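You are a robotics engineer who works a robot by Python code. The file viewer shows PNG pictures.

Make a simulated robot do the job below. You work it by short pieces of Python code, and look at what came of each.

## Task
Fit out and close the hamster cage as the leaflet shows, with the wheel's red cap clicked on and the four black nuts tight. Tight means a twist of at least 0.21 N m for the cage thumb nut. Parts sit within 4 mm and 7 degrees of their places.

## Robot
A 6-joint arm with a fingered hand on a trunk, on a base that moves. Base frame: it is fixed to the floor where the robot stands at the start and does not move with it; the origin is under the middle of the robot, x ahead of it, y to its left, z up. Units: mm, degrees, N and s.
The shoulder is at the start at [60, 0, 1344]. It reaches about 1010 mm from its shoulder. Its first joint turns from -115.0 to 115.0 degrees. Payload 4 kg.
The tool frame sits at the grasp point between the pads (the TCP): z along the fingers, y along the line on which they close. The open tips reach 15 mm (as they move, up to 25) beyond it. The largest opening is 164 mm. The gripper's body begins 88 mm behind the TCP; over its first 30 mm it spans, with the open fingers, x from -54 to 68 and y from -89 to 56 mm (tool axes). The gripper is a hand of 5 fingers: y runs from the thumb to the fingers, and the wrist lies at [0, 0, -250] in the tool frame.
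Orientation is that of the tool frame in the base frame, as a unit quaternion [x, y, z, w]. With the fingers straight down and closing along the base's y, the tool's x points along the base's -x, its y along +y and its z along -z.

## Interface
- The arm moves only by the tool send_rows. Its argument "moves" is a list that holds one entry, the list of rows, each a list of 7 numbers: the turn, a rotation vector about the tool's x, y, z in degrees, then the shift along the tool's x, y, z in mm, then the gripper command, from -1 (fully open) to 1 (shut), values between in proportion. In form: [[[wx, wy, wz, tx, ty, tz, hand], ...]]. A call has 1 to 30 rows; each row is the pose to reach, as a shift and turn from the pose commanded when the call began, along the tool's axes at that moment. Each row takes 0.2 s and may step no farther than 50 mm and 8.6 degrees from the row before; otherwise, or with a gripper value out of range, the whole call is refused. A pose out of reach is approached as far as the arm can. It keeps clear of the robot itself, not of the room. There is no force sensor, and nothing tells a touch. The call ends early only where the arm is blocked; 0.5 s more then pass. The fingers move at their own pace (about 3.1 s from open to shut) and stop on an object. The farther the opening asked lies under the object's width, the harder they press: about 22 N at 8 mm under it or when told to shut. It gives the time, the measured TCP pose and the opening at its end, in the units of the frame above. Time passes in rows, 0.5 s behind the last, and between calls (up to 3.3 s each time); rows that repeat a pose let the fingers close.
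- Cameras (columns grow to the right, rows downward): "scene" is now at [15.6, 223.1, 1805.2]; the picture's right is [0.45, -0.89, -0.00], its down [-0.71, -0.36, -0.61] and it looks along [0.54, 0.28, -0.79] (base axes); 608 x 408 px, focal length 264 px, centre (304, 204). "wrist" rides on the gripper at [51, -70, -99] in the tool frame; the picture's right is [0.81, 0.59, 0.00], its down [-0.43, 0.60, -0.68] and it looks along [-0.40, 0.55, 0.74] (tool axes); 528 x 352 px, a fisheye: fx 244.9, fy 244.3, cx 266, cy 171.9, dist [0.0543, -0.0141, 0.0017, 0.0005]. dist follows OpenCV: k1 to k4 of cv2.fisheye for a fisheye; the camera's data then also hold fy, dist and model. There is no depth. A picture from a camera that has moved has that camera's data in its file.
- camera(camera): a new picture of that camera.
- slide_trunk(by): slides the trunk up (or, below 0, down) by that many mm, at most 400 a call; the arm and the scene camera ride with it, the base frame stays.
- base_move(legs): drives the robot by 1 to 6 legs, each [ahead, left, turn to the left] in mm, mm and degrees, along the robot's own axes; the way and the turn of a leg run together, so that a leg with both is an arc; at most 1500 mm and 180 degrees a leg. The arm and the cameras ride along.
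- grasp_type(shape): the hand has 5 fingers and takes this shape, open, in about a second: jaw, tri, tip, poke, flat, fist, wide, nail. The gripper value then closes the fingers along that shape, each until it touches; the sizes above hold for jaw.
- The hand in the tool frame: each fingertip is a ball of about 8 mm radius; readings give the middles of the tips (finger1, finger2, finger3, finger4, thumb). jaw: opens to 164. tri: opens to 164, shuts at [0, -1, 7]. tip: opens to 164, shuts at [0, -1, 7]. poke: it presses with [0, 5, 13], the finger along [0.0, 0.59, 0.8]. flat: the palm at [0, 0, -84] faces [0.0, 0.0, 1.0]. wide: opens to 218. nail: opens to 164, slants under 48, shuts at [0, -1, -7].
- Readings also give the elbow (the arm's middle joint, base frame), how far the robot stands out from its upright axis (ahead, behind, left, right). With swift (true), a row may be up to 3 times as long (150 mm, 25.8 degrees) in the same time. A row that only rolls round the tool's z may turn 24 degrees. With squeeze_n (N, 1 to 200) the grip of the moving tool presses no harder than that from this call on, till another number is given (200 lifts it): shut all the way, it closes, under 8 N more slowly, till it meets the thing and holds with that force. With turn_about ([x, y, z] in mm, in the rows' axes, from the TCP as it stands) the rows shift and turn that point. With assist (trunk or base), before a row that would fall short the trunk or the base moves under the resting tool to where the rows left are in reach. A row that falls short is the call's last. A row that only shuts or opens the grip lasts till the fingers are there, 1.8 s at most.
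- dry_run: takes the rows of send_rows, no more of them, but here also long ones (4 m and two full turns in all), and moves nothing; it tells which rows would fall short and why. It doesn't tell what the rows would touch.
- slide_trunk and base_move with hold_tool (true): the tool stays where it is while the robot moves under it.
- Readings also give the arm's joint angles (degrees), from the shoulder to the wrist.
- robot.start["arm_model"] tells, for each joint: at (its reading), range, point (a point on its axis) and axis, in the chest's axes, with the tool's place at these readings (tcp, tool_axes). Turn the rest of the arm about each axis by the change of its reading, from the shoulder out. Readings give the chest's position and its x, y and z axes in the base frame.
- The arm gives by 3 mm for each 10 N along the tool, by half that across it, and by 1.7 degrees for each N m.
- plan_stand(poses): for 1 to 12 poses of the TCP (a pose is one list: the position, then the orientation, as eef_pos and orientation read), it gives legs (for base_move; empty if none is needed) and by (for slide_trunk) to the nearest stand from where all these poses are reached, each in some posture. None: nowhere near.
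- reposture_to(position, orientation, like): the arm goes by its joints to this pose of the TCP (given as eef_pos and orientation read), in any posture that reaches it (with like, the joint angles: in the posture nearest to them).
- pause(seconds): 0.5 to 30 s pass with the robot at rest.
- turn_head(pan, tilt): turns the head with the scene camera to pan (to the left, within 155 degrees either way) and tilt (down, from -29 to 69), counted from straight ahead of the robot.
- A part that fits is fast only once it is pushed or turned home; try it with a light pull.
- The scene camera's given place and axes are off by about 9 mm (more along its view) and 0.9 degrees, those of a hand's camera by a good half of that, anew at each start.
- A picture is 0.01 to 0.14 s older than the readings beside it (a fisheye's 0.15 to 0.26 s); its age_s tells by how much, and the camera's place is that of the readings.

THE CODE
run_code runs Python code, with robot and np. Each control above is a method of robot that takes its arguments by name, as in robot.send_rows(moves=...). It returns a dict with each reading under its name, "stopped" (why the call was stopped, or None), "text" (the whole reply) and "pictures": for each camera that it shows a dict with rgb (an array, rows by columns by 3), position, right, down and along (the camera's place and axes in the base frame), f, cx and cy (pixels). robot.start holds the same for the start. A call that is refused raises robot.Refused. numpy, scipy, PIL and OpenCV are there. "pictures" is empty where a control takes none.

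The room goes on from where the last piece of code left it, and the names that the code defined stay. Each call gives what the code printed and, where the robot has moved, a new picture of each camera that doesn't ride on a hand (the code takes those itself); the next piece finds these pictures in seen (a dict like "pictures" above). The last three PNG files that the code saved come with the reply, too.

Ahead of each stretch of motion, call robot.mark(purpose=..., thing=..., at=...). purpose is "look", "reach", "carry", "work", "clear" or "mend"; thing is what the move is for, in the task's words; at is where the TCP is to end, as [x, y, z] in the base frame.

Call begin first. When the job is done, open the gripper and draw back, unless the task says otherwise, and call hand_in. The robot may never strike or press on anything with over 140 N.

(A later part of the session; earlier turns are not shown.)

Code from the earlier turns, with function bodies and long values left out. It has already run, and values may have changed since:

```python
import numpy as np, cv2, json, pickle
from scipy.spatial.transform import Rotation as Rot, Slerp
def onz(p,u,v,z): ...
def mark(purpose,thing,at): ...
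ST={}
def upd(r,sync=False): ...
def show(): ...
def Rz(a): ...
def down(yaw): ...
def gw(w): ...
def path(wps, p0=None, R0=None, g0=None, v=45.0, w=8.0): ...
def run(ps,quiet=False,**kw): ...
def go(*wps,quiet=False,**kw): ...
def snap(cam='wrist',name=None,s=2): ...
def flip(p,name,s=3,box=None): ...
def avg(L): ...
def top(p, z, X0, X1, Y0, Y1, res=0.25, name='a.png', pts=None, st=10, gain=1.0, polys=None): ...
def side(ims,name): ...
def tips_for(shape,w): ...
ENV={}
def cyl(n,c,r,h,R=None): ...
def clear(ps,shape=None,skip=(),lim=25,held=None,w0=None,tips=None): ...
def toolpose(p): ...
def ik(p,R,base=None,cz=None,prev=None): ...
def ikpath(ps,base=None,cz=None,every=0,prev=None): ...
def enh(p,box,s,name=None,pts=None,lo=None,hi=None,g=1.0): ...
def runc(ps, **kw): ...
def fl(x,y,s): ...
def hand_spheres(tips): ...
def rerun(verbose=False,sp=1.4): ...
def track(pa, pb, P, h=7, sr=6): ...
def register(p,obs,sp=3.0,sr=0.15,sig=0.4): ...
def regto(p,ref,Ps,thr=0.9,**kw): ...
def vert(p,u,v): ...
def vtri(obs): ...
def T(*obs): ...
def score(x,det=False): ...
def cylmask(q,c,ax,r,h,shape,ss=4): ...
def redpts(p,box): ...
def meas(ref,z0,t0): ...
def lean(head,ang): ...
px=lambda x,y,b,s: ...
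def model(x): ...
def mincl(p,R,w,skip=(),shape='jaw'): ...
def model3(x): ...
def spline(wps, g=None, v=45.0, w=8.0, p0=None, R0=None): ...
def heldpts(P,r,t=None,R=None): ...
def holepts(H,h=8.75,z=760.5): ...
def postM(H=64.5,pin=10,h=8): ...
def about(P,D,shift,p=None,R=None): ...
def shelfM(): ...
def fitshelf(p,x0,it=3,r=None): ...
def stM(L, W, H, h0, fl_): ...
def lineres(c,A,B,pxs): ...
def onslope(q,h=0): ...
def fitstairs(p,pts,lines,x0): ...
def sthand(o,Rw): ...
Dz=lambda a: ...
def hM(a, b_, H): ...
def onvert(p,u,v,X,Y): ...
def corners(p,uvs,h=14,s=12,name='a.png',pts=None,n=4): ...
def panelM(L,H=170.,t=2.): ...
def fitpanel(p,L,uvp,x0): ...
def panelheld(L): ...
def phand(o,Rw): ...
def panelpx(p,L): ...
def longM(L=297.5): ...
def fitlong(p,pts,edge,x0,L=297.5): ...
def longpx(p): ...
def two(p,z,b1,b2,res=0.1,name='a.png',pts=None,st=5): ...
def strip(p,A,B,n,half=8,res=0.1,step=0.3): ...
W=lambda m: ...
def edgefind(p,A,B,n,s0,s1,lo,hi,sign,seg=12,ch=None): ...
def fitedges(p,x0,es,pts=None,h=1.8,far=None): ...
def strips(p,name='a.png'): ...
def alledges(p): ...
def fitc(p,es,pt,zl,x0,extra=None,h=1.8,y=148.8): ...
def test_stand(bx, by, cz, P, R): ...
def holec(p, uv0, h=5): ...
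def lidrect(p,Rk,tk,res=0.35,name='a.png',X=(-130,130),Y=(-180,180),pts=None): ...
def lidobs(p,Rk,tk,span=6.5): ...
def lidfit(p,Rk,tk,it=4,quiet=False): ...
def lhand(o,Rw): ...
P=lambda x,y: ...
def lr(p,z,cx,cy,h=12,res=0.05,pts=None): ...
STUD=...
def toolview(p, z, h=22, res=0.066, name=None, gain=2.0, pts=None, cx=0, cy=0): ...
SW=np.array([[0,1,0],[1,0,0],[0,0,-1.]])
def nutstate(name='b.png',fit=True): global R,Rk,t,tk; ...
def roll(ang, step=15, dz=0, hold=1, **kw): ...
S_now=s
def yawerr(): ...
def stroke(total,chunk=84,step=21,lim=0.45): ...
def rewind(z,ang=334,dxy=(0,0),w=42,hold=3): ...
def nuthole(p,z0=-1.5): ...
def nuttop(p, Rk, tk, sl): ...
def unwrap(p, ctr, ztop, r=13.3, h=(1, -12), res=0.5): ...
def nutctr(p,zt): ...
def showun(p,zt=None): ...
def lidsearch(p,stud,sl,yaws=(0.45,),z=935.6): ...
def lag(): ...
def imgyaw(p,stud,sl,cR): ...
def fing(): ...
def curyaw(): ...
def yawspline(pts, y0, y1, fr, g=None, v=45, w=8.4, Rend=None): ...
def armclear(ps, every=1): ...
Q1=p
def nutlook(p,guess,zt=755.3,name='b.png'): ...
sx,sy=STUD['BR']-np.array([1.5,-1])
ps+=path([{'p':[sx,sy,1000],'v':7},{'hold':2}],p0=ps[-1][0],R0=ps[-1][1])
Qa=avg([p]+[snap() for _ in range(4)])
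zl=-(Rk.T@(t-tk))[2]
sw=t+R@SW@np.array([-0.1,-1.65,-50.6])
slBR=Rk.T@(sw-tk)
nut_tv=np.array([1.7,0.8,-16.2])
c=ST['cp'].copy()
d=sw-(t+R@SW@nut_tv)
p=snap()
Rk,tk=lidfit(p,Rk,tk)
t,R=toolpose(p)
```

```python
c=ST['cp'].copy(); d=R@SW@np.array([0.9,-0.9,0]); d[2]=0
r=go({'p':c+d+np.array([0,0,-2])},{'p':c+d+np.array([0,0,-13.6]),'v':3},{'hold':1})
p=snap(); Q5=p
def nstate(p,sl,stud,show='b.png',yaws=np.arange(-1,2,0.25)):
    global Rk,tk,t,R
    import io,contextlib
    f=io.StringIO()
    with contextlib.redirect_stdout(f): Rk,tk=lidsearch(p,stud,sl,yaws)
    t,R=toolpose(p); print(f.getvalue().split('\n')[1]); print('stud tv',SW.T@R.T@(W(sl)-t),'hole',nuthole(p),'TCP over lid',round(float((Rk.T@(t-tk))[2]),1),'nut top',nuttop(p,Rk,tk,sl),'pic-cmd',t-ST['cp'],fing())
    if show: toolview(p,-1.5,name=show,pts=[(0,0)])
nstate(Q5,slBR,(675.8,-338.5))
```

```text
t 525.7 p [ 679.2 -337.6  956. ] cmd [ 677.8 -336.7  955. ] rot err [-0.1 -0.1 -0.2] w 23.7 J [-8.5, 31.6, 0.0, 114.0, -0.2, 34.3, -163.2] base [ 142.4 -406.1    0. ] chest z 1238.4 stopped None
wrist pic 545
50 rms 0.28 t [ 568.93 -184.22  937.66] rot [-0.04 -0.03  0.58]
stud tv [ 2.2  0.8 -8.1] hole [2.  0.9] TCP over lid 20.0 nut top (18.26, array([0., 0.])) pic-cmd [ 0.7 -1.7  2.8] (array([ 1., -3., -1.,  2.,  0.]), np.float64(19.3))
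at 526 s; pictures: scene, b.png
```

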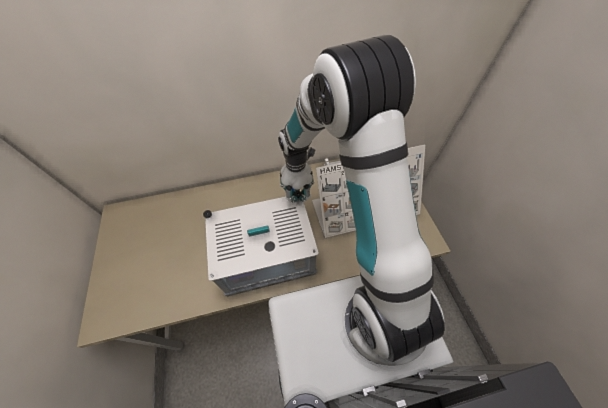

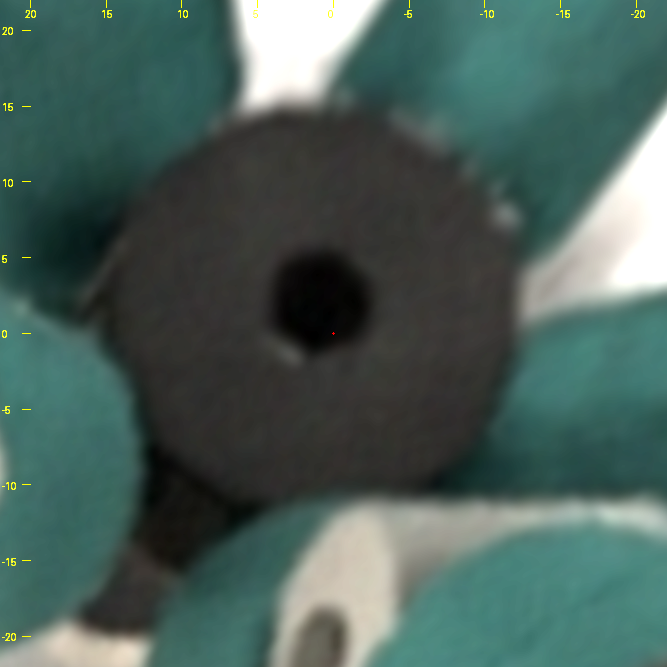

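```python
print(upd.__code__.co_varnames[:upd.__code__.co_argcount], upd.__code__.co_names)
def turn(ang,ctr=(0,0),step=23.8,hold=0,quiet=False,**kw):
    # clockwise from above, about the point ctr (tool x, y)
    n=int(np.ceil(abs(ang)/step)); g=ST['g']
    rows=[[0,0,ang*(i+1)/n,0,0,0,g] for i in range(n)]; rows+=[rows[-1]]*hold
    P=np.array([ctr[0],ctr[1],0.]); c=ST['cp'].copy(); R0=ST['cR'].copy()
    r=robot.send_rows(moves=[rows],turn_about=list(P),**kw)
    upd(r); R1=R0@Rz(ang); ST['cp']=c+R0@P-R1@P; ST['cR']=R1; ST['g']=g
    if not quiet: show()
    if r['stopped']: raise RuntimeError(r['stopped'])
    return r
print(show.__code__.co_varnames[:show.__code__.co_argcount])
r=robot.dry_run(moves=[[[0,0,331*(i+1)/14,0,0,0,1.0] for i in range(14)]]); print(r['text'].split('\n')[0])
```

```text
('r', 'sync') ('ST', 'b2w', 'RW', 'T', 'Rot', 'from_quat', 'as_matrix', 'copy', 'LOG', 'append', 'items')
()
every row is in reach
at 526 s; pictures: scene
```

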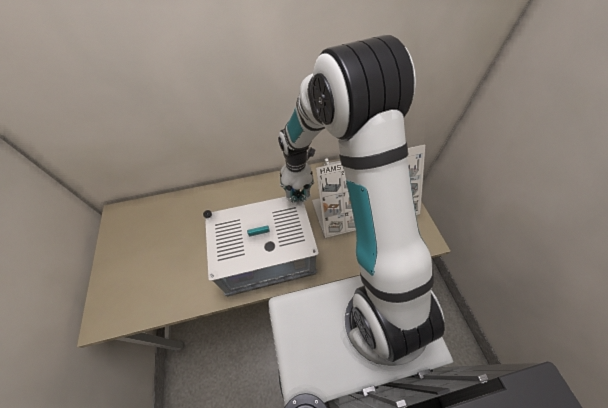

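```python
mark('work','black nut',ST['cp'])
c_ax=ST['cp']+ST['cR']@np.array([0.8,2.0,0])
try:
    r=turn(331,ctr=(0.8,2.0),hold=2)
except robot.Refused as e:
    print('refused',e)
p=snap(); Q6=p; nstate(Q6,slBR,(675.8,-338.5),yaws=np.arange(-3,2,0.25))
```

```text
t 529.5 p [ 678.5 -337.4  956.1] cmd [ 677.3 -335.8  955. ] rot err [-0.  -0.2 -0. ] w 23.1 J [-8.6, 31.6, 0.0, 114.2, -0.2, 34.0, 167.9] base [ 142.4 -406.1    0. ] chest z 1238.4 stopped None
wrist pic 546
77 rms 0.41 t [ 567.69 -184.11  936.55] rot [-0.02  0.03  0.64]
stud tv [ 2.7 -0.1 -8. ] hole [2.3 0.9] TCP over lid 19.8 nut top (17.35, array([-0.2, -0.6])) pic-cmd [ 0.3 -2.   1.4] (array([ 1., -2., -1.,  2.,  0.]), np.float64(19.5))
at 530 s; pictures: scene, b.png
```

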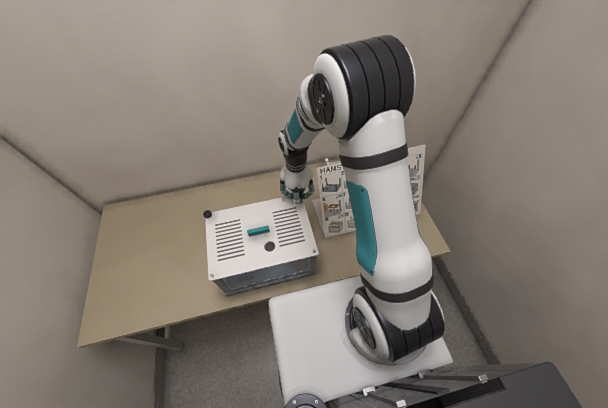

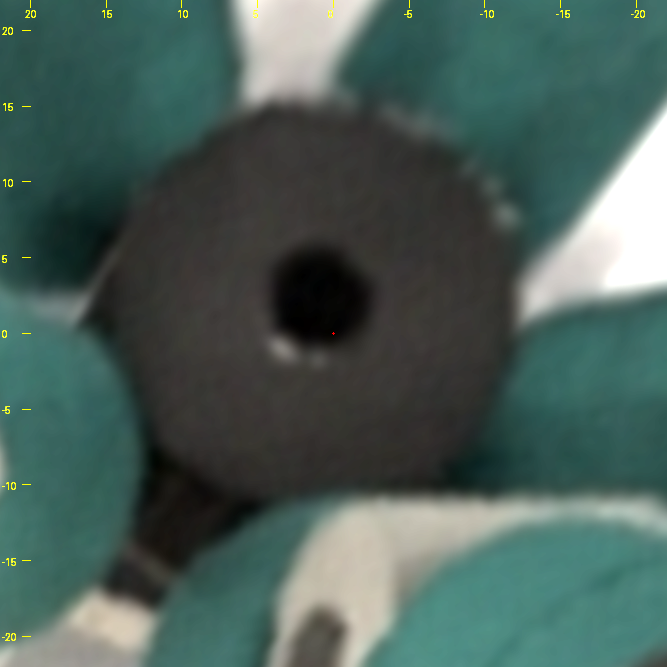

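```python
def cycle(xy,z,ang=334,back=334,w=42,sq=12,settle=1):
    c=ST['cp'].copy(); R0=ST['cR'].copy(); c1=np.array([xy[0],xy[1],z])
    mark('reach','black nut',c1)
    ps=[(c,R0,gw(w)),(c1,R0,gw(w))]
    n=int(np.ceil(back/23.9)); ps+=[(c1,R0@Rz(-back*(i+1)/n),gw(w)) for i in range(n)]
    R1=ps[-1][1]; ps+=[(c1,R1,gw(w)),(c1,R1,1.0)]+[(c1,R1,1.0)]*settle
    runc(ps,quiet=True,squeeze_n=sq)
    p0=snap(); h=nuthole(p0); print('   grip: hole',h,fing(),'J7',ST['r']['joint angles'][-1])
    if ang:
        mark('work','black nut',c1); roll(ang,step=23.9,hold=2)
    return p0
axy=c_ax[:2]; print(axy)
p0=cycle(axy,954.0); p=snap(); nstate(p,slBR,(675.8,-338.5),yaws=np.arange(-3,2,0.25))
p0=cycle(axy,953.2); p=snap(); nstate(p,slBR,(675.8,-338.5),yaws=np.arange(-3,2,0.25))
```

```text
[ 675.7 -337.3]
wrist pic 547
   grip: hole [0.5 0.3] (array([ 0., -2.,  1., -2.,  0.]), np.float64(18.8)) J7 -166.3
t 539.4 p [ 676.6 -336.1  953.8] cmd [ 675.7 -337.3  954. ] rot err [-0.1  0.1 -0.3] w 23.9 J [-8.5, 31.8, 0.0, 114.4, 0.0, 33.7, 167.8] base [ 142.4 -406.1    0. ] chest z 1238.3 stopped None
wrist pic 548
73 rms 0.51 t [ 567.57 -184.52  935.02] rot [-0.16  0.11  0.47]
stud tv [ 0.8  0.3 -4.9] hole [2.3 0.3] TCP over lid 16.7 nut top (16.57, array([-0.2, -0.8])) pic-cmd [-0.5 -1.5 -2. ] (array([ 4.,  4., -3., -4., -1.]), np.float64(18.8))
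wrist pic 549
   grip: hole [0.7 1. ] (array([1., 1., 4., 1., 0.]), np.float64(20.2)) J7 -166.7
t 549.3 p [ 673.3 -336.6  952.9] cmd [ 675.7 -337.3  953.2] rot err [-0.1  0.1  0.1] w 24.4 J [-8.5, 31.8, 0.0, 114.5, 0.0, 33.8, 167.5] base [ 142.4 -406.     0. ] chest z 1238.3 stopped None
wrist pic 550
42 rms 0.6 t [ 568.33 -183.58  932.94] rot [  7.67  -2.96 -10.59]
stud tv [ 34.4   5.9 -26.4] hole [-0.1  1.1] TCP over lid 33.6 nut top (1.03, array([-2.2, 22.7])) pic-cmd [-2.4 -1.3  0.4] (array([  1.,   4.,   4., -13.,  -1.]), np.float64(18.8))
at 549 s; pictures: scene, b.png
```

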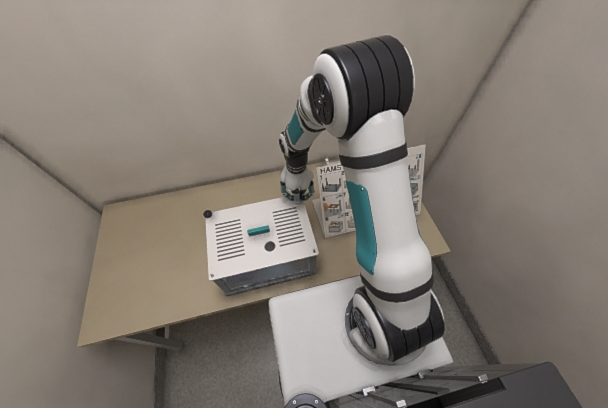

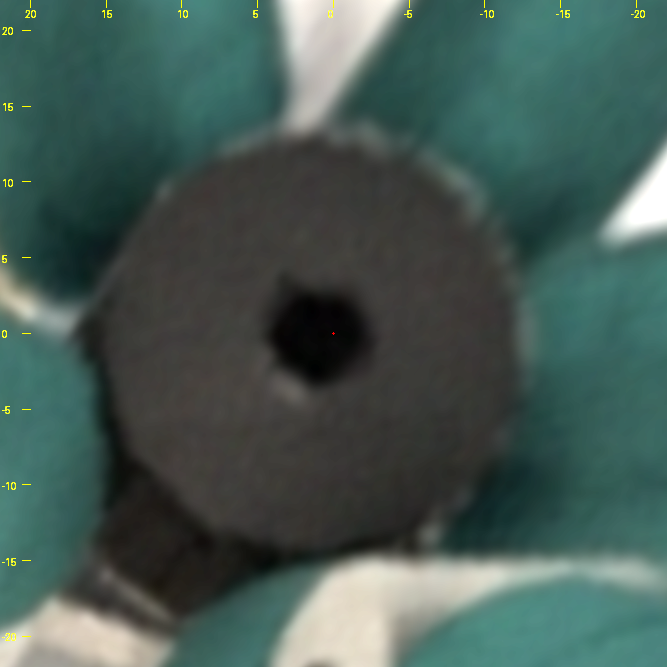

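```python
p0=cycle(axy,952.6,settle=2); p=snap(); print(lag()); nstate(p,slBR,(675,-338.5),yaws=np.arange(-3,2,0.25))
s=snap('scene'); side([enh(S_now,(195,180,335,305),4),enh(s,(195,180,335,305),4)],'a.png')
```

```text
wrist pic 551
   grip: hole [0.9 0.1] (array([ 2.,  3.,  0.,  0., -1.]), np.float64(18.9)) J7 -166.2
t 559.3 p [ 676.2 -339.6  953.2] cmd [ 675.7 -337.3  952.6] rot err [-0.   0.2 -0.3] w 24.6 J [-8.3, 31.9, 0.0, 114.5, -0.1, 33.7, 167.6] base [ 142.4 -406.1    0. ] chest z 1239.7 stopped None
wrist pic 552
-0.2655172784411584
75 rms 0.41 t [ 568.49 -183.86  936.53] rot [-0.22  0.02  0.45]
stud tv [-1.3 -1.1 -3.6] hole [ 0.5 -1.3] TCP over lid 15.4 nut top (15.71, array([-0.2, -0.9])) pic-cmd [-1.1 -3.  -0.1] (array([  5.,   2., -21.,   2.,  -2.]), np.float64(19.0))
scene pic 553
at 559 s; pictures: scene, b.png, a.png
```

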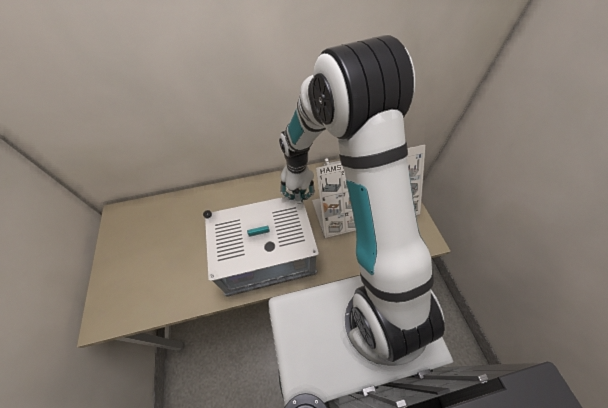

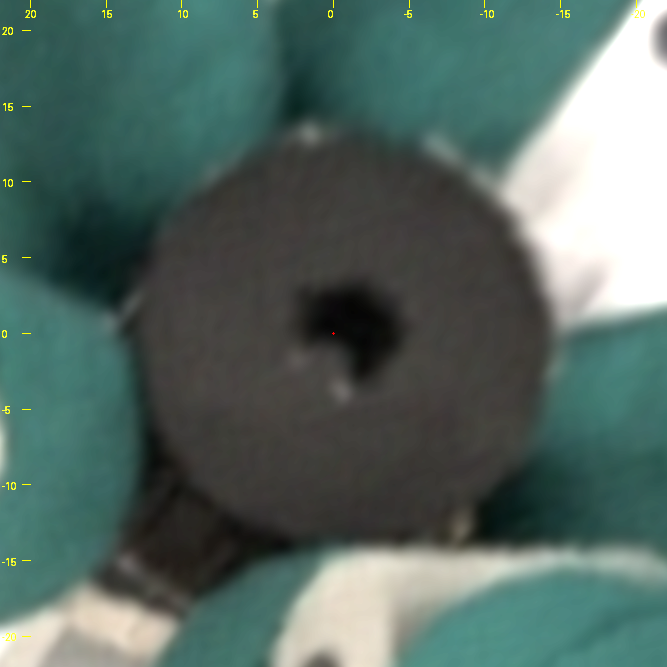

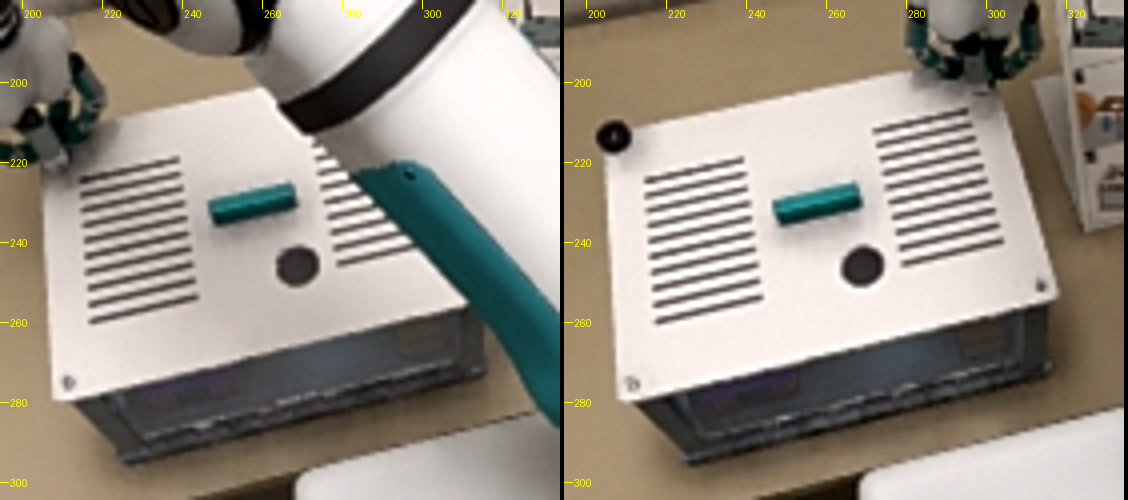

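```python
p0=cycle(axy+np.array([0,-0.5]),953.5,ang=0,sq=200,settle=3)
def lags():
    p=snap(); return round(lag(),2),round(np.degrees(Rot.from_matrix(toolpose(p)[1]@ST['cR'].T).as_rotvec())[2],2),p
mark('work','black nut',ST['cp'])
tot=0; ims=[]
for a_,st_ in [(110,22),(40,10),(24,8)]:
    roll(a_,step=st_,hold=2,quiet=True); tot+=a_; l1,l2,p=lags(); ims.append(toolview(p,-1.5,res=0.17)); print(tot,l1,l2,fing())
    if (l1+l2)/2>0.3: break
side(ims,'a.png')
```

```text
wrist pic 554
   grip: hole [ 0.9 -0.2] (array([ 1., -2.,  2.,  2.,  1.]), np.float64(19.0)) J7 -166.3
wrist pic 555
110 0.01 -0.05 (array([ 2., -3., -0.,  1.,  2.]), np.float64(17.2))
wrist pic 556
150 -0.06 -0.01 (array([ 2., -3., -0., -1.,  2.]), np.float64(16.4))
wrist pic 557
174 0.07 0.23 (array([-4., -3., -4., -2.,  2.]), np.float64(16.9))
at 570 s; pictures: scene, a.png
```

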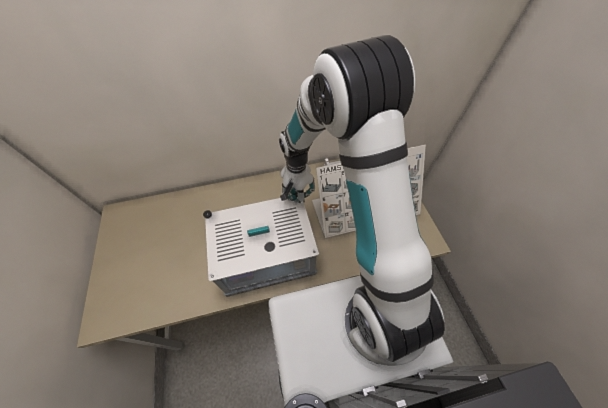

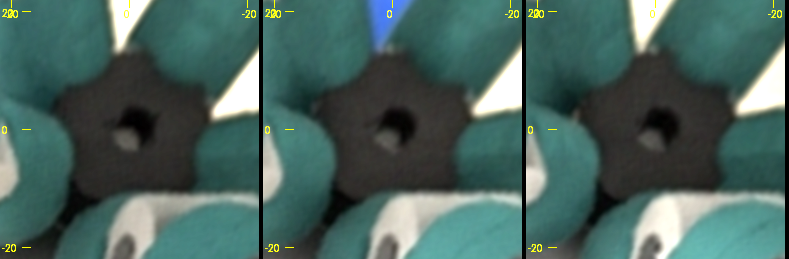

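```python
ims=[]
for a_,st_ in [(24,8),(18,6),(18,6),(18,6)]:
    roll(a_,step=st_,hold=2,quiet=True); tot+=a_; l1,l2,p=lags(); ims.append(toolview(p,-1.5,res=0.17)); print(tot,l1,l2,fing(),ST['r']['joint angles'][-1])
    if (l1+l2)/2>0.6: break
side(ims,'a.png')
```

```text
wrist pic 558
198 0.09 0.18 (array([-4., -7., -8., -2.,  2.]), np.float64(16.7)) 31.4
wrist pic 559
216 0.61 0.6 (array([-4., -3., -8., -1.,  2.]), np.float64(16.9)) 48.9
at 572 s; pictures: scene, a.png
```

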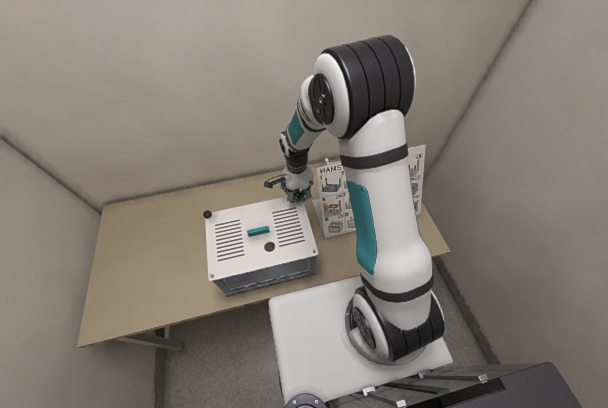

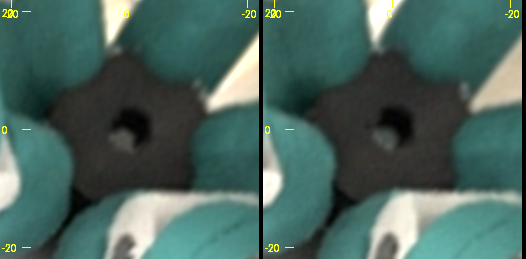

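```python
roll(15,step=5,hold=2,quiet=True); tot+=15; l1,l2,p=lags(); print(tot,l1,l2,fing(),ST['r']['joint angles'][-1]); pl=p
toolview(p,-1.5,res=0.12,name='a.png')
print('loaded',imgyaw(p,(675.5,-338.5),slBR,ST['cR']))
```

```text
wrist pic 560
231 0.84 0.84 (array([-4., -4., -2., -7.,  2.]), np.float64(16.5)) 63.8
start yaw 1.0 55
51 rms 0.05 t [ 570.22 -185.95  937.1 ] rot [-0.11 -0.21  0.56]
loaded 0.28
at 574 s; pictures: scene, a.png
```

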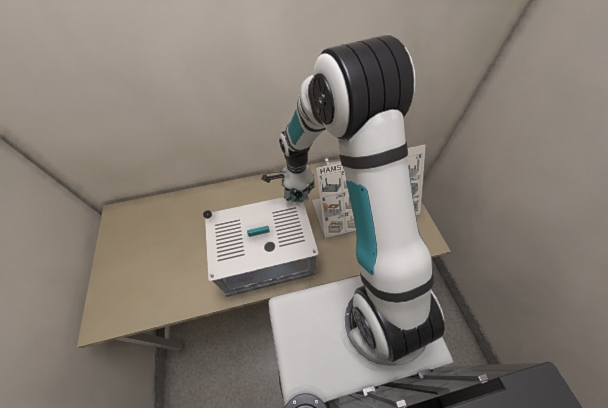

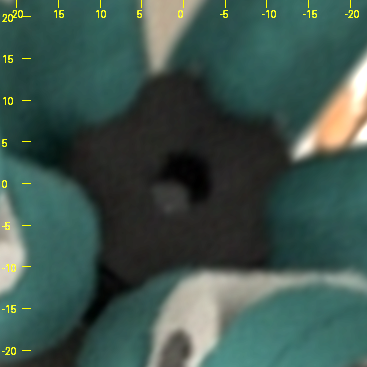

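```python
cyl('nBR',[676,-339,943],14,7.5)
top(Q1,740.5,890,1000,-480,-240,res=0.23,name='a.png',st=10)
nC=onz(Q1,*fl(612,262,2),755.3)
for ln in (0,4,6,8,10):
    for yaw in (0,72,-72,144):
        R=lean(180,ln)@down(yaw); P=np.array([nC[0]-2,nC[1],750.7])-R[:,2]*6.5
        S,N=hand_spheres(tips_for('jaw',38)); Q=P+S[:,:3]@R.T; j=(Q[:,0]+S[:,3]).argmax()
        print(ln,yaw,'maxX',round((Q[:,0]+S[:,3])[j],1),N[j],mincl(P,R,38,skip=('nutC','table','wall')),np.round(ik(P,R)[1]))
```

```text
0 0 maxX 978.7 wrist (14.7, 'bottle', 'f5p') 757.0
0 72 maxX 978.7 wrist (13.8, 'bottle', 'cam') 757.0
0 -72 maxX 978.7 wrist (14.7, 'bottle', 'f4p') 757.0
0 144 maxX 978.7 wrist (14.7, 'bottle', 'f2p') 757.0
4 0 maxX 975.1 f2p (11.5, 'bottle', 'f5p') 740.0
4 72 maxX 975.1 f3p (10.0, 'bottle', 'cam') 740.0
4 -72 maxX 975.1 f1p (11.5, 'bottle', 'f4p') 740.0
4 144 maxX 975.1 f4p (11.5, 'bottle', 'f2p') 740.0
6 0 maxX 973.3 f2p (10.1, 'bottle', 'f5p') 732.0
6 72 maxX 973.3 f3p (8.5, 'bottle', 'cam') 732.0
6 -72 maxX 973.3 f1p (10.1, 'bottle', 'f4p') 732.0
6 144 maxX 973.3 f4p (10.1, 'bottle', 'f2p') 732.0
8 0 maxX 971.4 f2p (8.7, 'bottle', 'f5p') 724.0
8 72 maxX 971.4 f3p (7.3, 'bottle', 'cam') 724.0
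8 -72 maxX 971.4 f1p (8.7, 'bottle', 'f4p') 724.0
8 144 maxX 971.4 f4p (8.7, 'bottle', 'f2p') 724.0
10 0 maxX 969.4 f2p (7.0, 'bottle', 'palm') 716.0
10 72 maxX 969.4 f3p (6.5, 'bottle', 'cam') 716.0
10 -72 maxX 969.4 f1p (7.4, 'bottle', 'f4p') 716.0
10 144 maxX 969.4 f4p (7.4, 'bottle', 'f2p') 716.0
at 574 s; pictures: a.png
```

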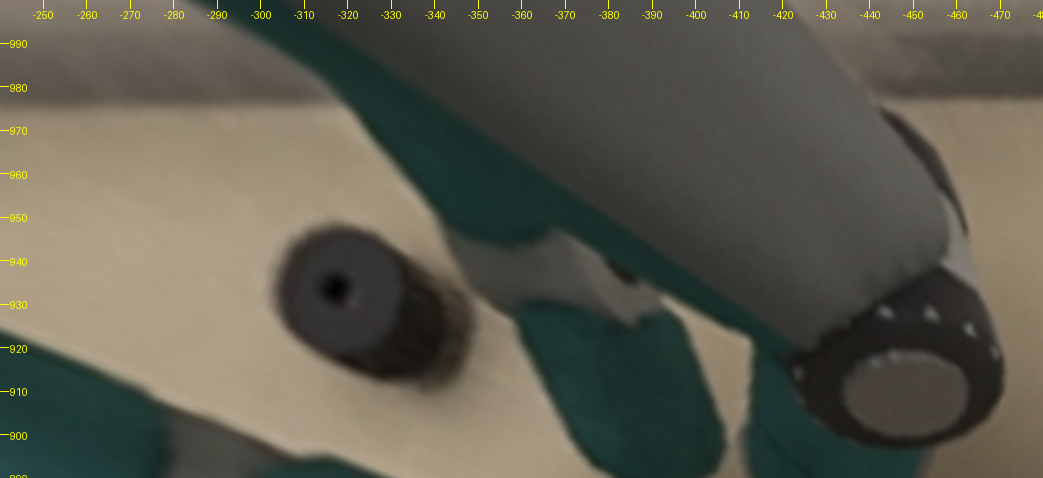

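```python
mark('clear','black nut',ST['cp']+np.array([0,0,40]))
r=go({'g':gw(42)},squeeze_n=12)
p=snap(); print('released',lag(),imgyaw(p,(675.5,-338.5),slBR,ST['cR']))
y0=curyaw(); print(y0); c=ST['cp']
L5=lean(180,5); RC=L5@down(144); PC=np.array([nC[0]-2,nC[1],750.7])-RC[:,2]*6.5; print(PC)
ps=yawspline([c+np.array([2,3,35]),[740,-322,1030],[830,-325,1030],[893,-334,970],[908,-336,880],PC+np.array([-3.5,0,62])],y0,144,[0.06,0.3,0.62,0.9,1,1],g=gw(39),Rend={3:lean(180,4),4:L5,5:L5},v=35)
ps+=path([{'p':PC+np.array([-2.5,0,46]),'v':9},{'hold':2}],p0=ps[-1][0],R0=ps[-1][1],g0=gw(39))
print(clear(ps,w0=42,skip=('sBR',))); ikpath(ps); print(armclear(ps))
print(max((q[0]+hand_spheres(tips_for('jaw',39))[0][:,:3]@q[1].T)[:,0].__add__(hand_spheres(tips_for('jaw',39))[0][:,3]).max() for q in ps))
```

```text
t 574.9 p [ 676.7 -338.   954. ] cmd [ 675.7 -337.8  953.5] rot err [-0.2  0.  -0.1] w 43.0 J [-8.5, 31.8, 0.0, 114.4, -0.1, 33.8, 64.7] base [ 142.4 -406.1    0. ] chest z 1238.5 stopped None
wrist pic 561
start yaw 0.0 50
52 rms 0.05 t [ 569.27 -186.67  935.58] rot [-0.2  -0.23  0.74]
released -0.12346576143912197 -0.76
-56.00000000000003
[ 918.1 -336.   757.2]
rows 31 clear: [('bottle', (6.1, 'f2p', 25)), ('wall', (9.1, 'f4p', 27)), ('nBR', (15.7, 'f3t', 0))]
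{'nBR': (15.7, 'f3t', 0), 'wall': (9.1, 'f4p', 27), 'bottle': (6.1, 'f2p', 25)}
margin [103.   45.4  33.2 163.1  23.5  34.2] max step [0.2 5.1 4.5 0.4 2.1 8.6] last [  -5.8   78.6   49.4   -0.7   47.  -137.8]
164.0
971.8912639985983
at 575 s; pictures: scene
```

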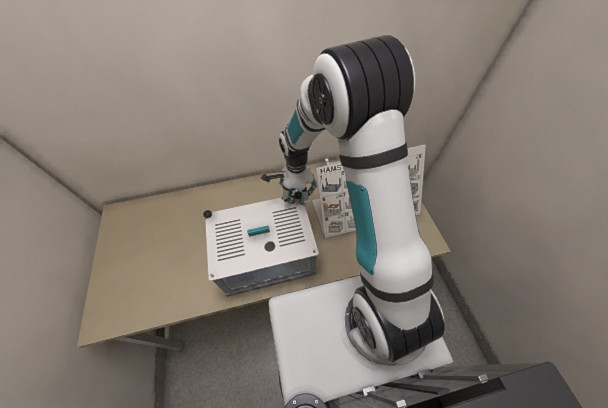

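```python
ps=yawspline([c+np.array([2,3,35]),[740,-322,1030],[830,-325,1030],[897,-334,970],[913,-336,885],PC+np.array([-2.5,0,75])],y0,144,[0.06,0.3,0.62,0.92,1,1],g=gw(39),Rend={3:lean(180,5),4:L5,5:L5},v=30)
ps+=path([{'p':PC+np.array([-2,0,46]),'v':12},{'hold':2}],p0=ps[-1][0],R0=ps[-1][1],g0=gw(39))
print(clear(ps,w0=42,skip=('sBR',)))
mark('reach','black nut',PC)
r=runc(ps)
p=snap(); Q7=p; flip(p,'a.png',2)
def nutlook2(p,guess,zt=755.3,name='b.png'):
    im=lidrect(p,np.eye(3),np.array([guess[0],guess[1],zt]),res=0.1,name=None,X=(-22,22),Y=(-22,22)); a=np.array(im).astype(float).mean(-1)
    from scipy.ndimage import gaussian_filter
    yy,xx=np.mgrid[:a.shape[0],:a.shape[1]]
    sc=gaussian_filter(a,40)-gaussian_filter(a,10); sc[np.hypot(yy-220,xx-220)>90]=-99; k=np.unravel_index(sc.argmax(),sc.shape)
    m=np.hypot(yy-k[0],xx-k[1])<50; md=np.median(a[(np.hypot(yy-k[0],xx-k[1])<70)&~m]); w=np.clip(md*0.65-a,0,None)*m
    P=np.array([guess[0]+22-(w*yy).sum()/w.sum()*0.1,guess[1]+22-(w*xx).sum()/w.sum()*0.1,zt])
    top(p,zt,guess[0]-22,guess[0]+22,guess[1]-22,guess[1]+22,res=0.066,name=name,st=5,gain=2,pts=[P]); print('nut',P,'TCP',toolpose(p)[0]); return P
nC2=nutlook2(Q7,nC)
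```

```text
rows 33 clear: [('bottle', (8.1, 'f2p', 26)), ('wall', (8.6, 'f4p', 29)), ('nBR', (15.5, 'f3t', 0))]
{'nBR': (15.5, 'f3t', 0), 'wall': (8.6, 'f4p', 29), 'bottle': (8.1, 'f2p', 26)}
t 582.0 p [ 918.4 -337.8  804.6] cmd [ 916.1 -336.   803.2] rot err [ 0.1  0.2 -0.3] w 39.4 J [-5.8, 77.6, 0.0, 51.0, -0.7, 46.4, -137.4] base [ 142.4 -406.1    0. ] chest z 1237.5 stopped None
wrist pic 562
nut [ 922.6 -333.2  755.3] TCP [ 915.8 -337.6  803.7]
at 582 s; pictures: scene, a.png, b.png
```

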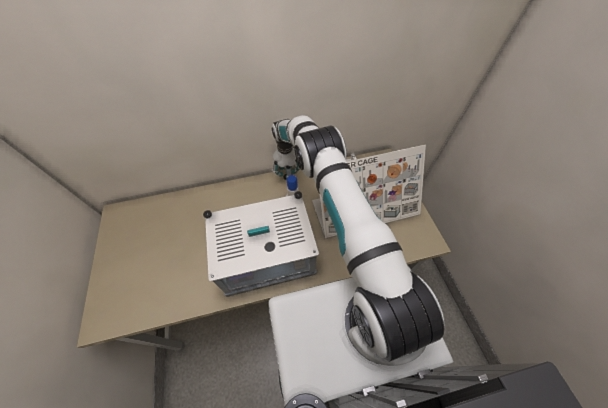

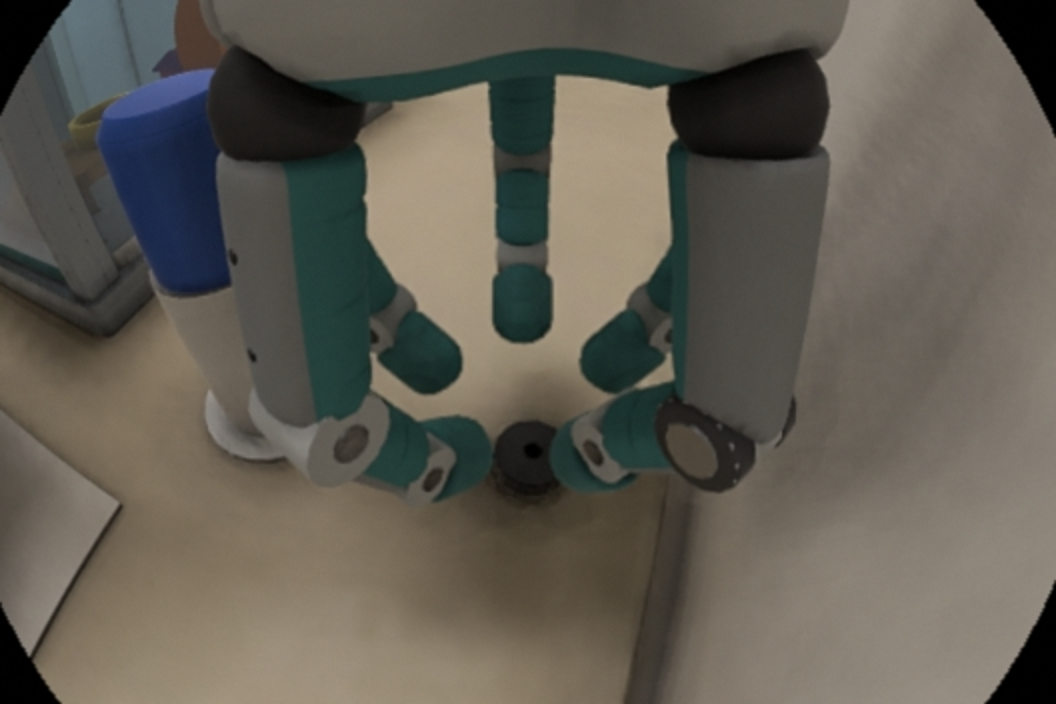

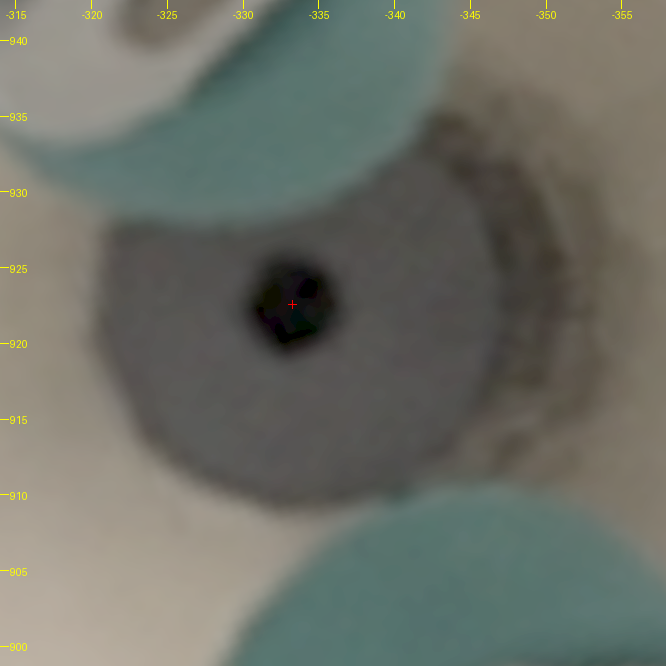

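```python
print(onz(Q7,*fl(660,540,2),740.5),onz(Q7,*fl(628,690,2),740.5))
t,R=toolpose(Q7); S,N=hand_spheres(tips_for('jaw',39)); Qs=t+S[:,:3]@R.T; print((Qs[:,0]+S[:,3]).max())
top(Q7,740.5,940,1000,-460,-340,res=0.15,name='a.png',st=10)
```

```text
[ 975.4 -343.6  740.5] [ 975.5 -398.5  740.5]
972.4323388114708
at 582 s; pictures: a.png
```

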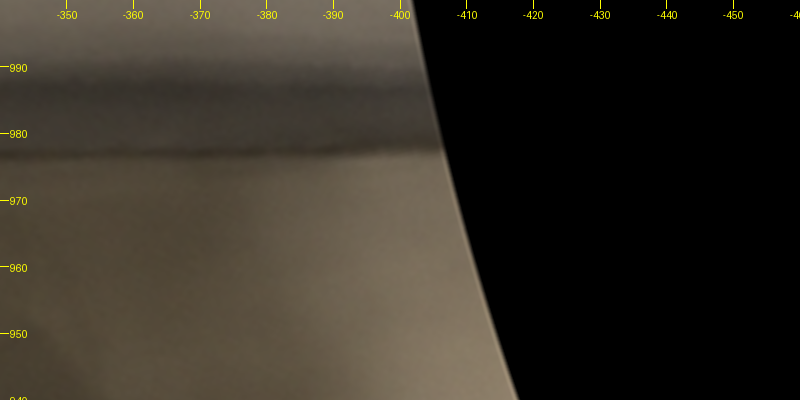

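```python
c=ST['cp'].copy(); tg=np.array([c[0]+4.0,c[1]+4.4,757.3-0.5]); mark('reach','black nut',tg)
r=go({'p':tg+np.array([-0.5,0,16]),'v':15},{'p':tg,'v':6},{'hold':1},quiet=False)
p=snap(); Q8=p; nC3=nutlook2(p,nC2); flip(p,'a.png',2)
```

```text
t 583.7 p [ 921.6 -332.9  757.2] cmd [ 920.1 -331.6  756.8] rot err [-0.1  0.3 -0.3] w 39.4 J [-6.2, 85.9, 0.0, 41.9, -0.7, 47.3, -137.0] base [ 142.4 -406.1    0. ] chest z 1237.6 stopped None
wrist pic 563
nut [ 923.  -334.4  755.3] TCP [ 920.7 -333.4  757.7]
at 584 s; pictures: scene, b.png, a.png
```

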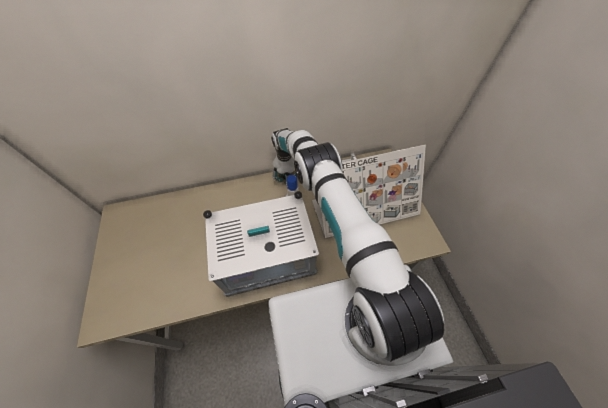

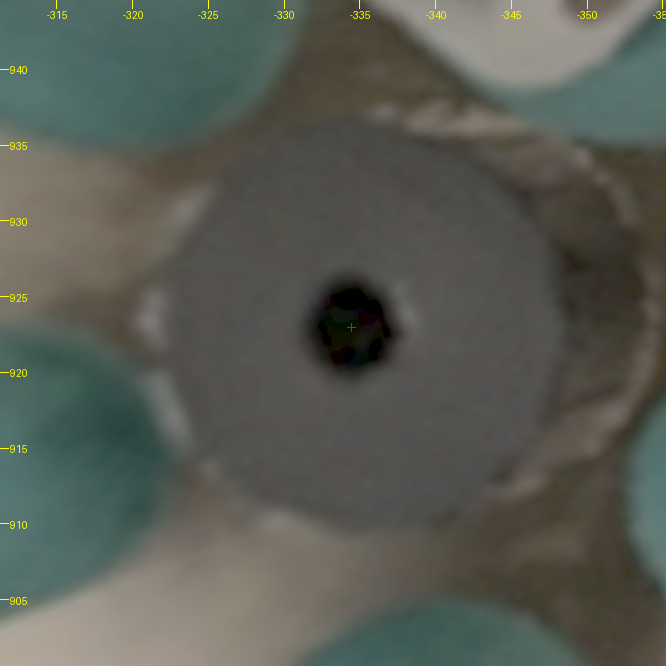

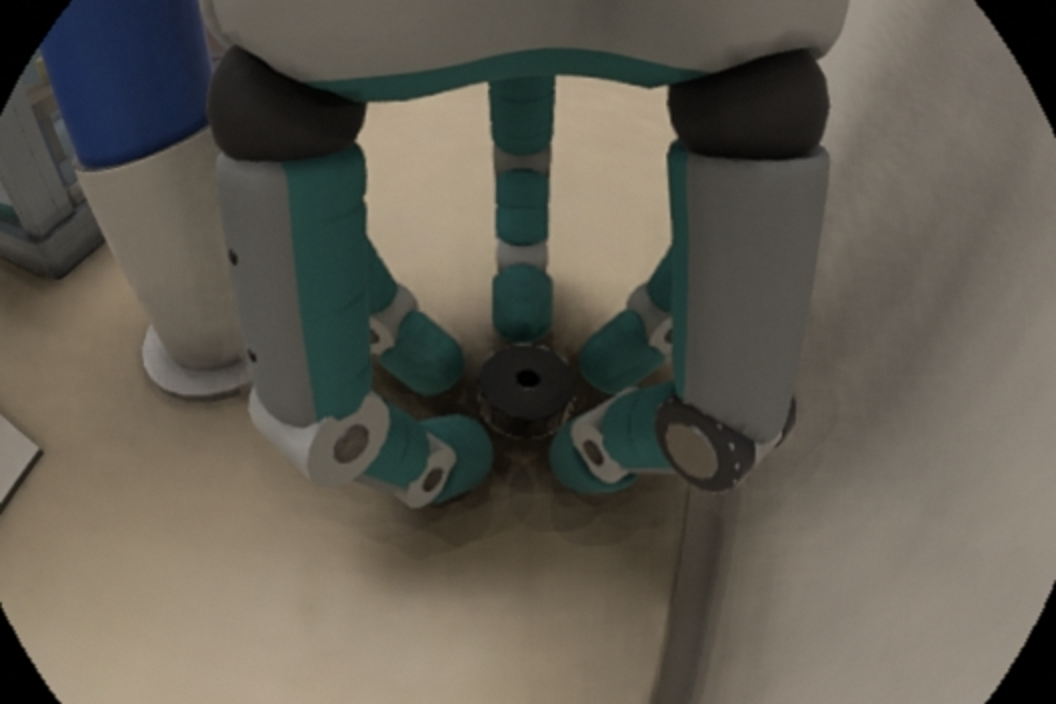

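```python
c=ST['cp'].copy(); Pn=c+ST['cR'][:,2]*6.5
pp,RR=about(Pn,lean(0,1.8),[0.3,-0.7,-0.6])
r=go({'g':gw(32)},{'p':pp,'R':RR},{'g':1.0},{'hold':2},squeeze_n=12)
p=snap(); Q9=p; print(fing(),nuthole(p),ST['r']['fingertips']); toolview(p,-1.5,name='b.png',pts=[(0,0)]); flip(p,'a.png',2)
```

```text
t 585.3 p [ 922.  -334.3  755.7] cmd [ 920.6 -332.3  756.2] rot err [ 0.2 -0.1  0.2] w 34.3 J [-5.9, 88.1, 0.0, 37.6, 0.0, 50.8, -138.2] base [ 142.4 -406.1    0. ] chest z 1237.5 stopped None
wrist pic 564
(array([-1., -1.,  0., -2.,  0.]), np.float64(20.1)) [-0.3 -0.1] [[19.6, -6.6, 4.1], [11.7, 15.5, 3.9], [-11.2, 15.2, 4.4], [-19.5, -5.6, 4.1], [0.0, -21.0, 4.2]]
at 585 s; pictures: scene, b.png, a.png
```

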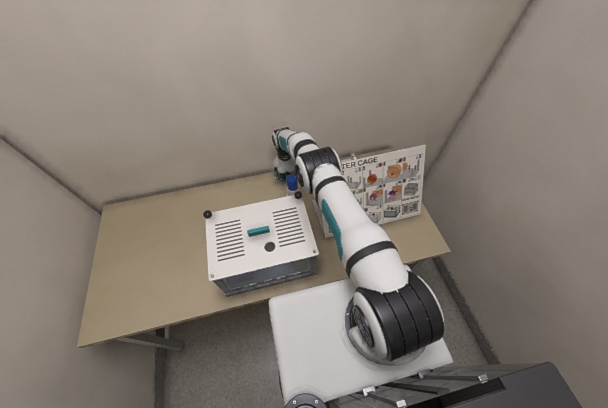

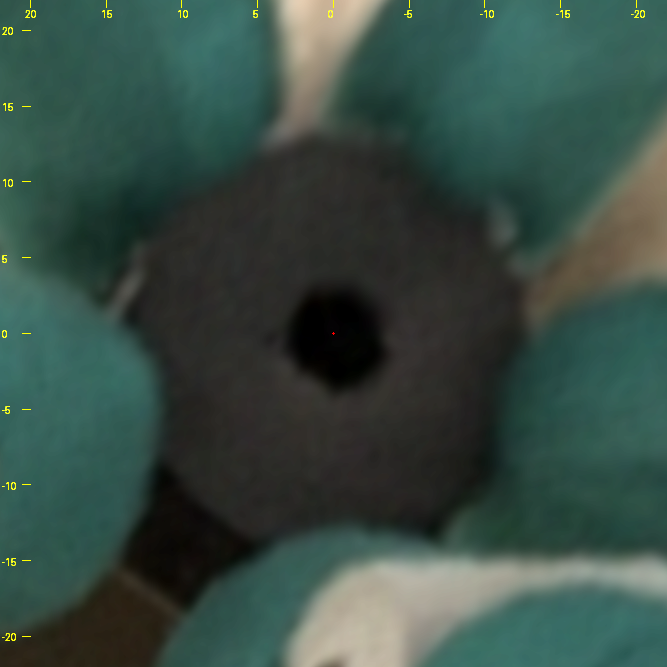

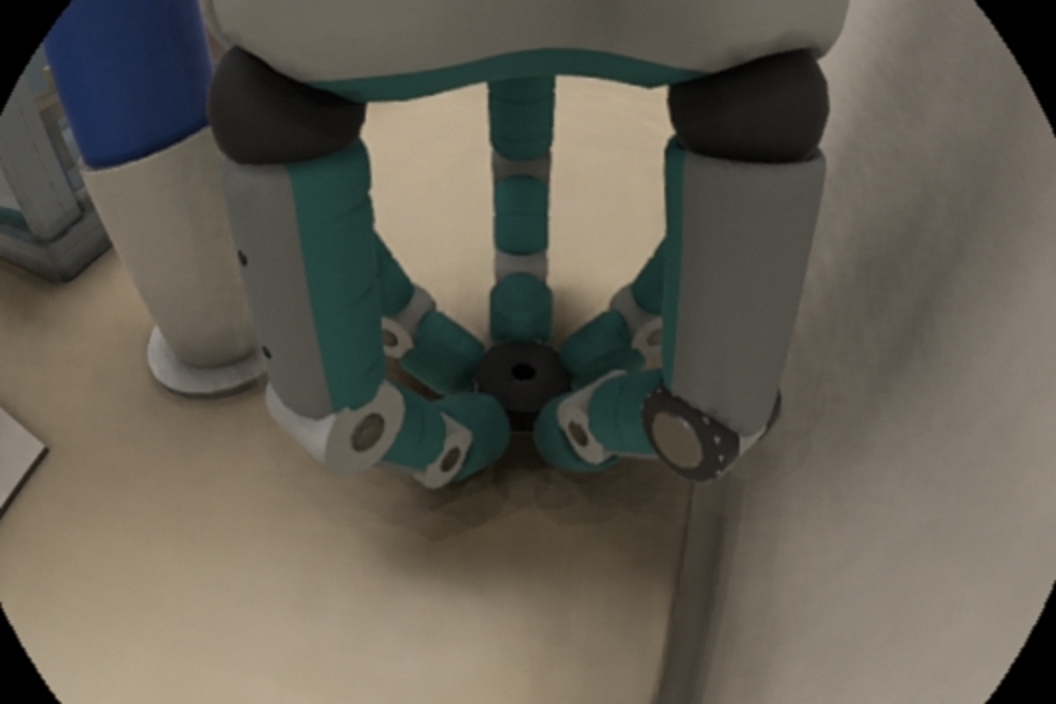

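```python
mark('carry','black nut',[462,-29,956])
c=ST['cp'].copy()
r=go({'p':c+np.array([-1,0,10]),'v':5},{'hold':2})
p=snap(); Q10=p; print(fing(),nuthole(p),ST['r']['fingertips']); toolview(p,-1.5,name='b.png',pts=[(0,0)]); flip(p,'a.png',2)
```

```text
t 586.6 p [ 920.5 -333.   765.7] cmd [ 919.6 -332.3  766.2] rot err [ 0.2 -0.1  0.2] w 34.3 J [-6.0, 86.0, 0.0, 40.2, 0.0, 50.3, -138.1] base [ 142.4 -406.1    0. ] chest z 1237.5 stopped None
wrist pic 565
(array([-1., -1.,  0.,  3.,  0.]), np.float64(19.8)) [-0.3 -0.2] [[19.6, -6.6, 4.1], [11.7, 15.5, 3.9], [-11.2, 15.2, 4.4], [-17.8, -6.7, 4.1], [0.0, -21.0, 4.2]]
at 587 s; pictures: scene, b.png, a.png
```

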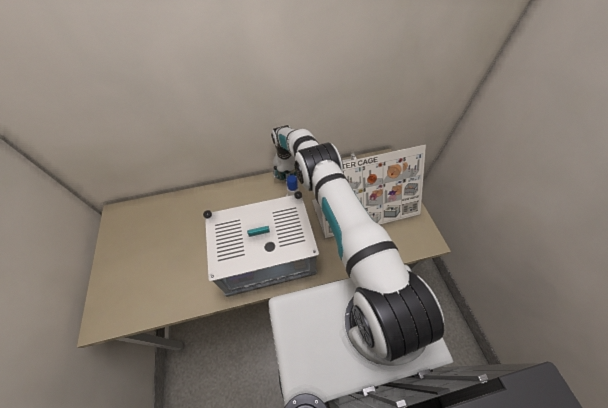

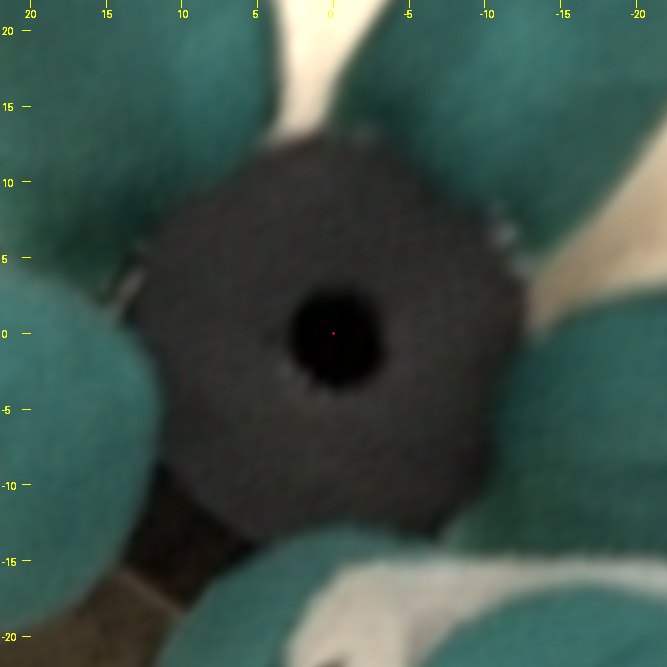

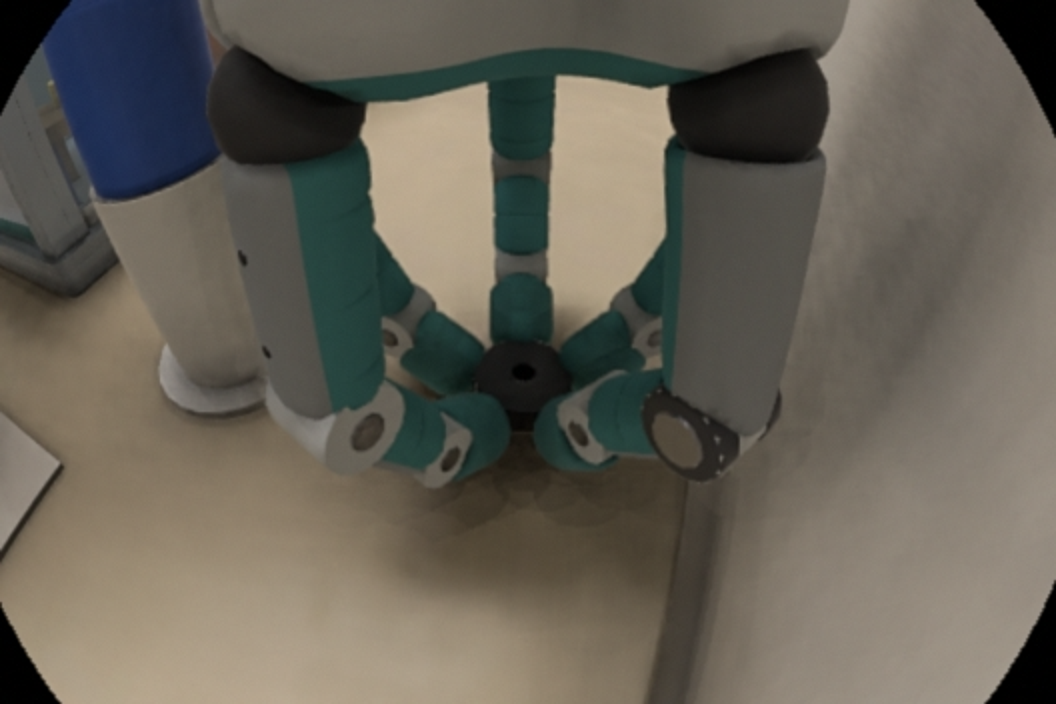

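```python
ENV.pop('nutC',None)
sx,sy=STUD['FL']-np.array([1.0,-0.5])
c=ST['cp']
ps=spline([([917,-333,800],lean(180,4)@down(144)),([912,-332,890],None),([870,-305,985],lean(180,2)@down(152)),([720,-215,1020],down(178)),([560,-105,1022],down(205)),([sx+5,sy-4,1007],down(220))],v=44)
ps+=path([{'p':[sx,sy,1000],'v':9},{'hold':2}],p0=ps[-1][0],R0=ps[-1][1])
print(clear(ps,w0=30,tips=np.array(ST['r']['fingertips']),skip=('table',))); ikpath(ps); print(armclear(ps))
r=runc(ps)
p=snap(); Q11=p; flip(p,'a.png',2)
slFL=np.array([-108.1,157,11.8])
Rk,tk=lidsearch(p,STUD['FL']-np.array([1,-1]),slFL,np.arange(-1,2,0.25)); t,R=toolpose(p); print(nuthole(p),SW.T@R.T@(W(slFL)-t),(Rk.T@(t-tk))[2])
Qa=avg([p]+[snap() for _ in range(4)])
zl=-(Rk.T@(t-tk))[2]
toolview(Qa,zl,h=16,res=0.04,name='b.png',gain=1.3,pts=[(0,0)]);
```

```text
rows 22 clear: [('wall', (9.9, 'f5p', 0)), ('bottle', (13.4, 'f2p', 1))]
{'bottle': (13.4, 'f2p', 1), 'wall': (9.9, 'f5p', 0)}
margin [ 56.6  40.   28.9 163.5  25.6   6.6] max step [5.3 6.1 7.9 0.1 2.1 4.1] last [ -55.4   24.   118.     0.    38.  -164.6]
170.0
t 591.3 p [461.4 -28.9 998.8] cmd [ 461.4  -28.7 1000. ] rot err [ 0.1 -0.1  0.1] w 34.0 J [-55.7, 23.8, 0.0, 118.3, 0.0, 37.7, -164.4] base [ 142.4 -406.1    0. ] chest z 1239.7 stopped None
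wrist pic 566
start yaw -0.5 29
36 rms 0.09 t [ 568.06 -184.37  936.03] rot [ 0.62 -0.15  0.41]
[-0.6 -0.6] [  1.   -1.8 -49.6] 61.43956290259101
wrist pic 567
wrist pic 568
wrist pic 569
wrist pic 570
at 591 s; pictures: scene, a.png, b.png
```

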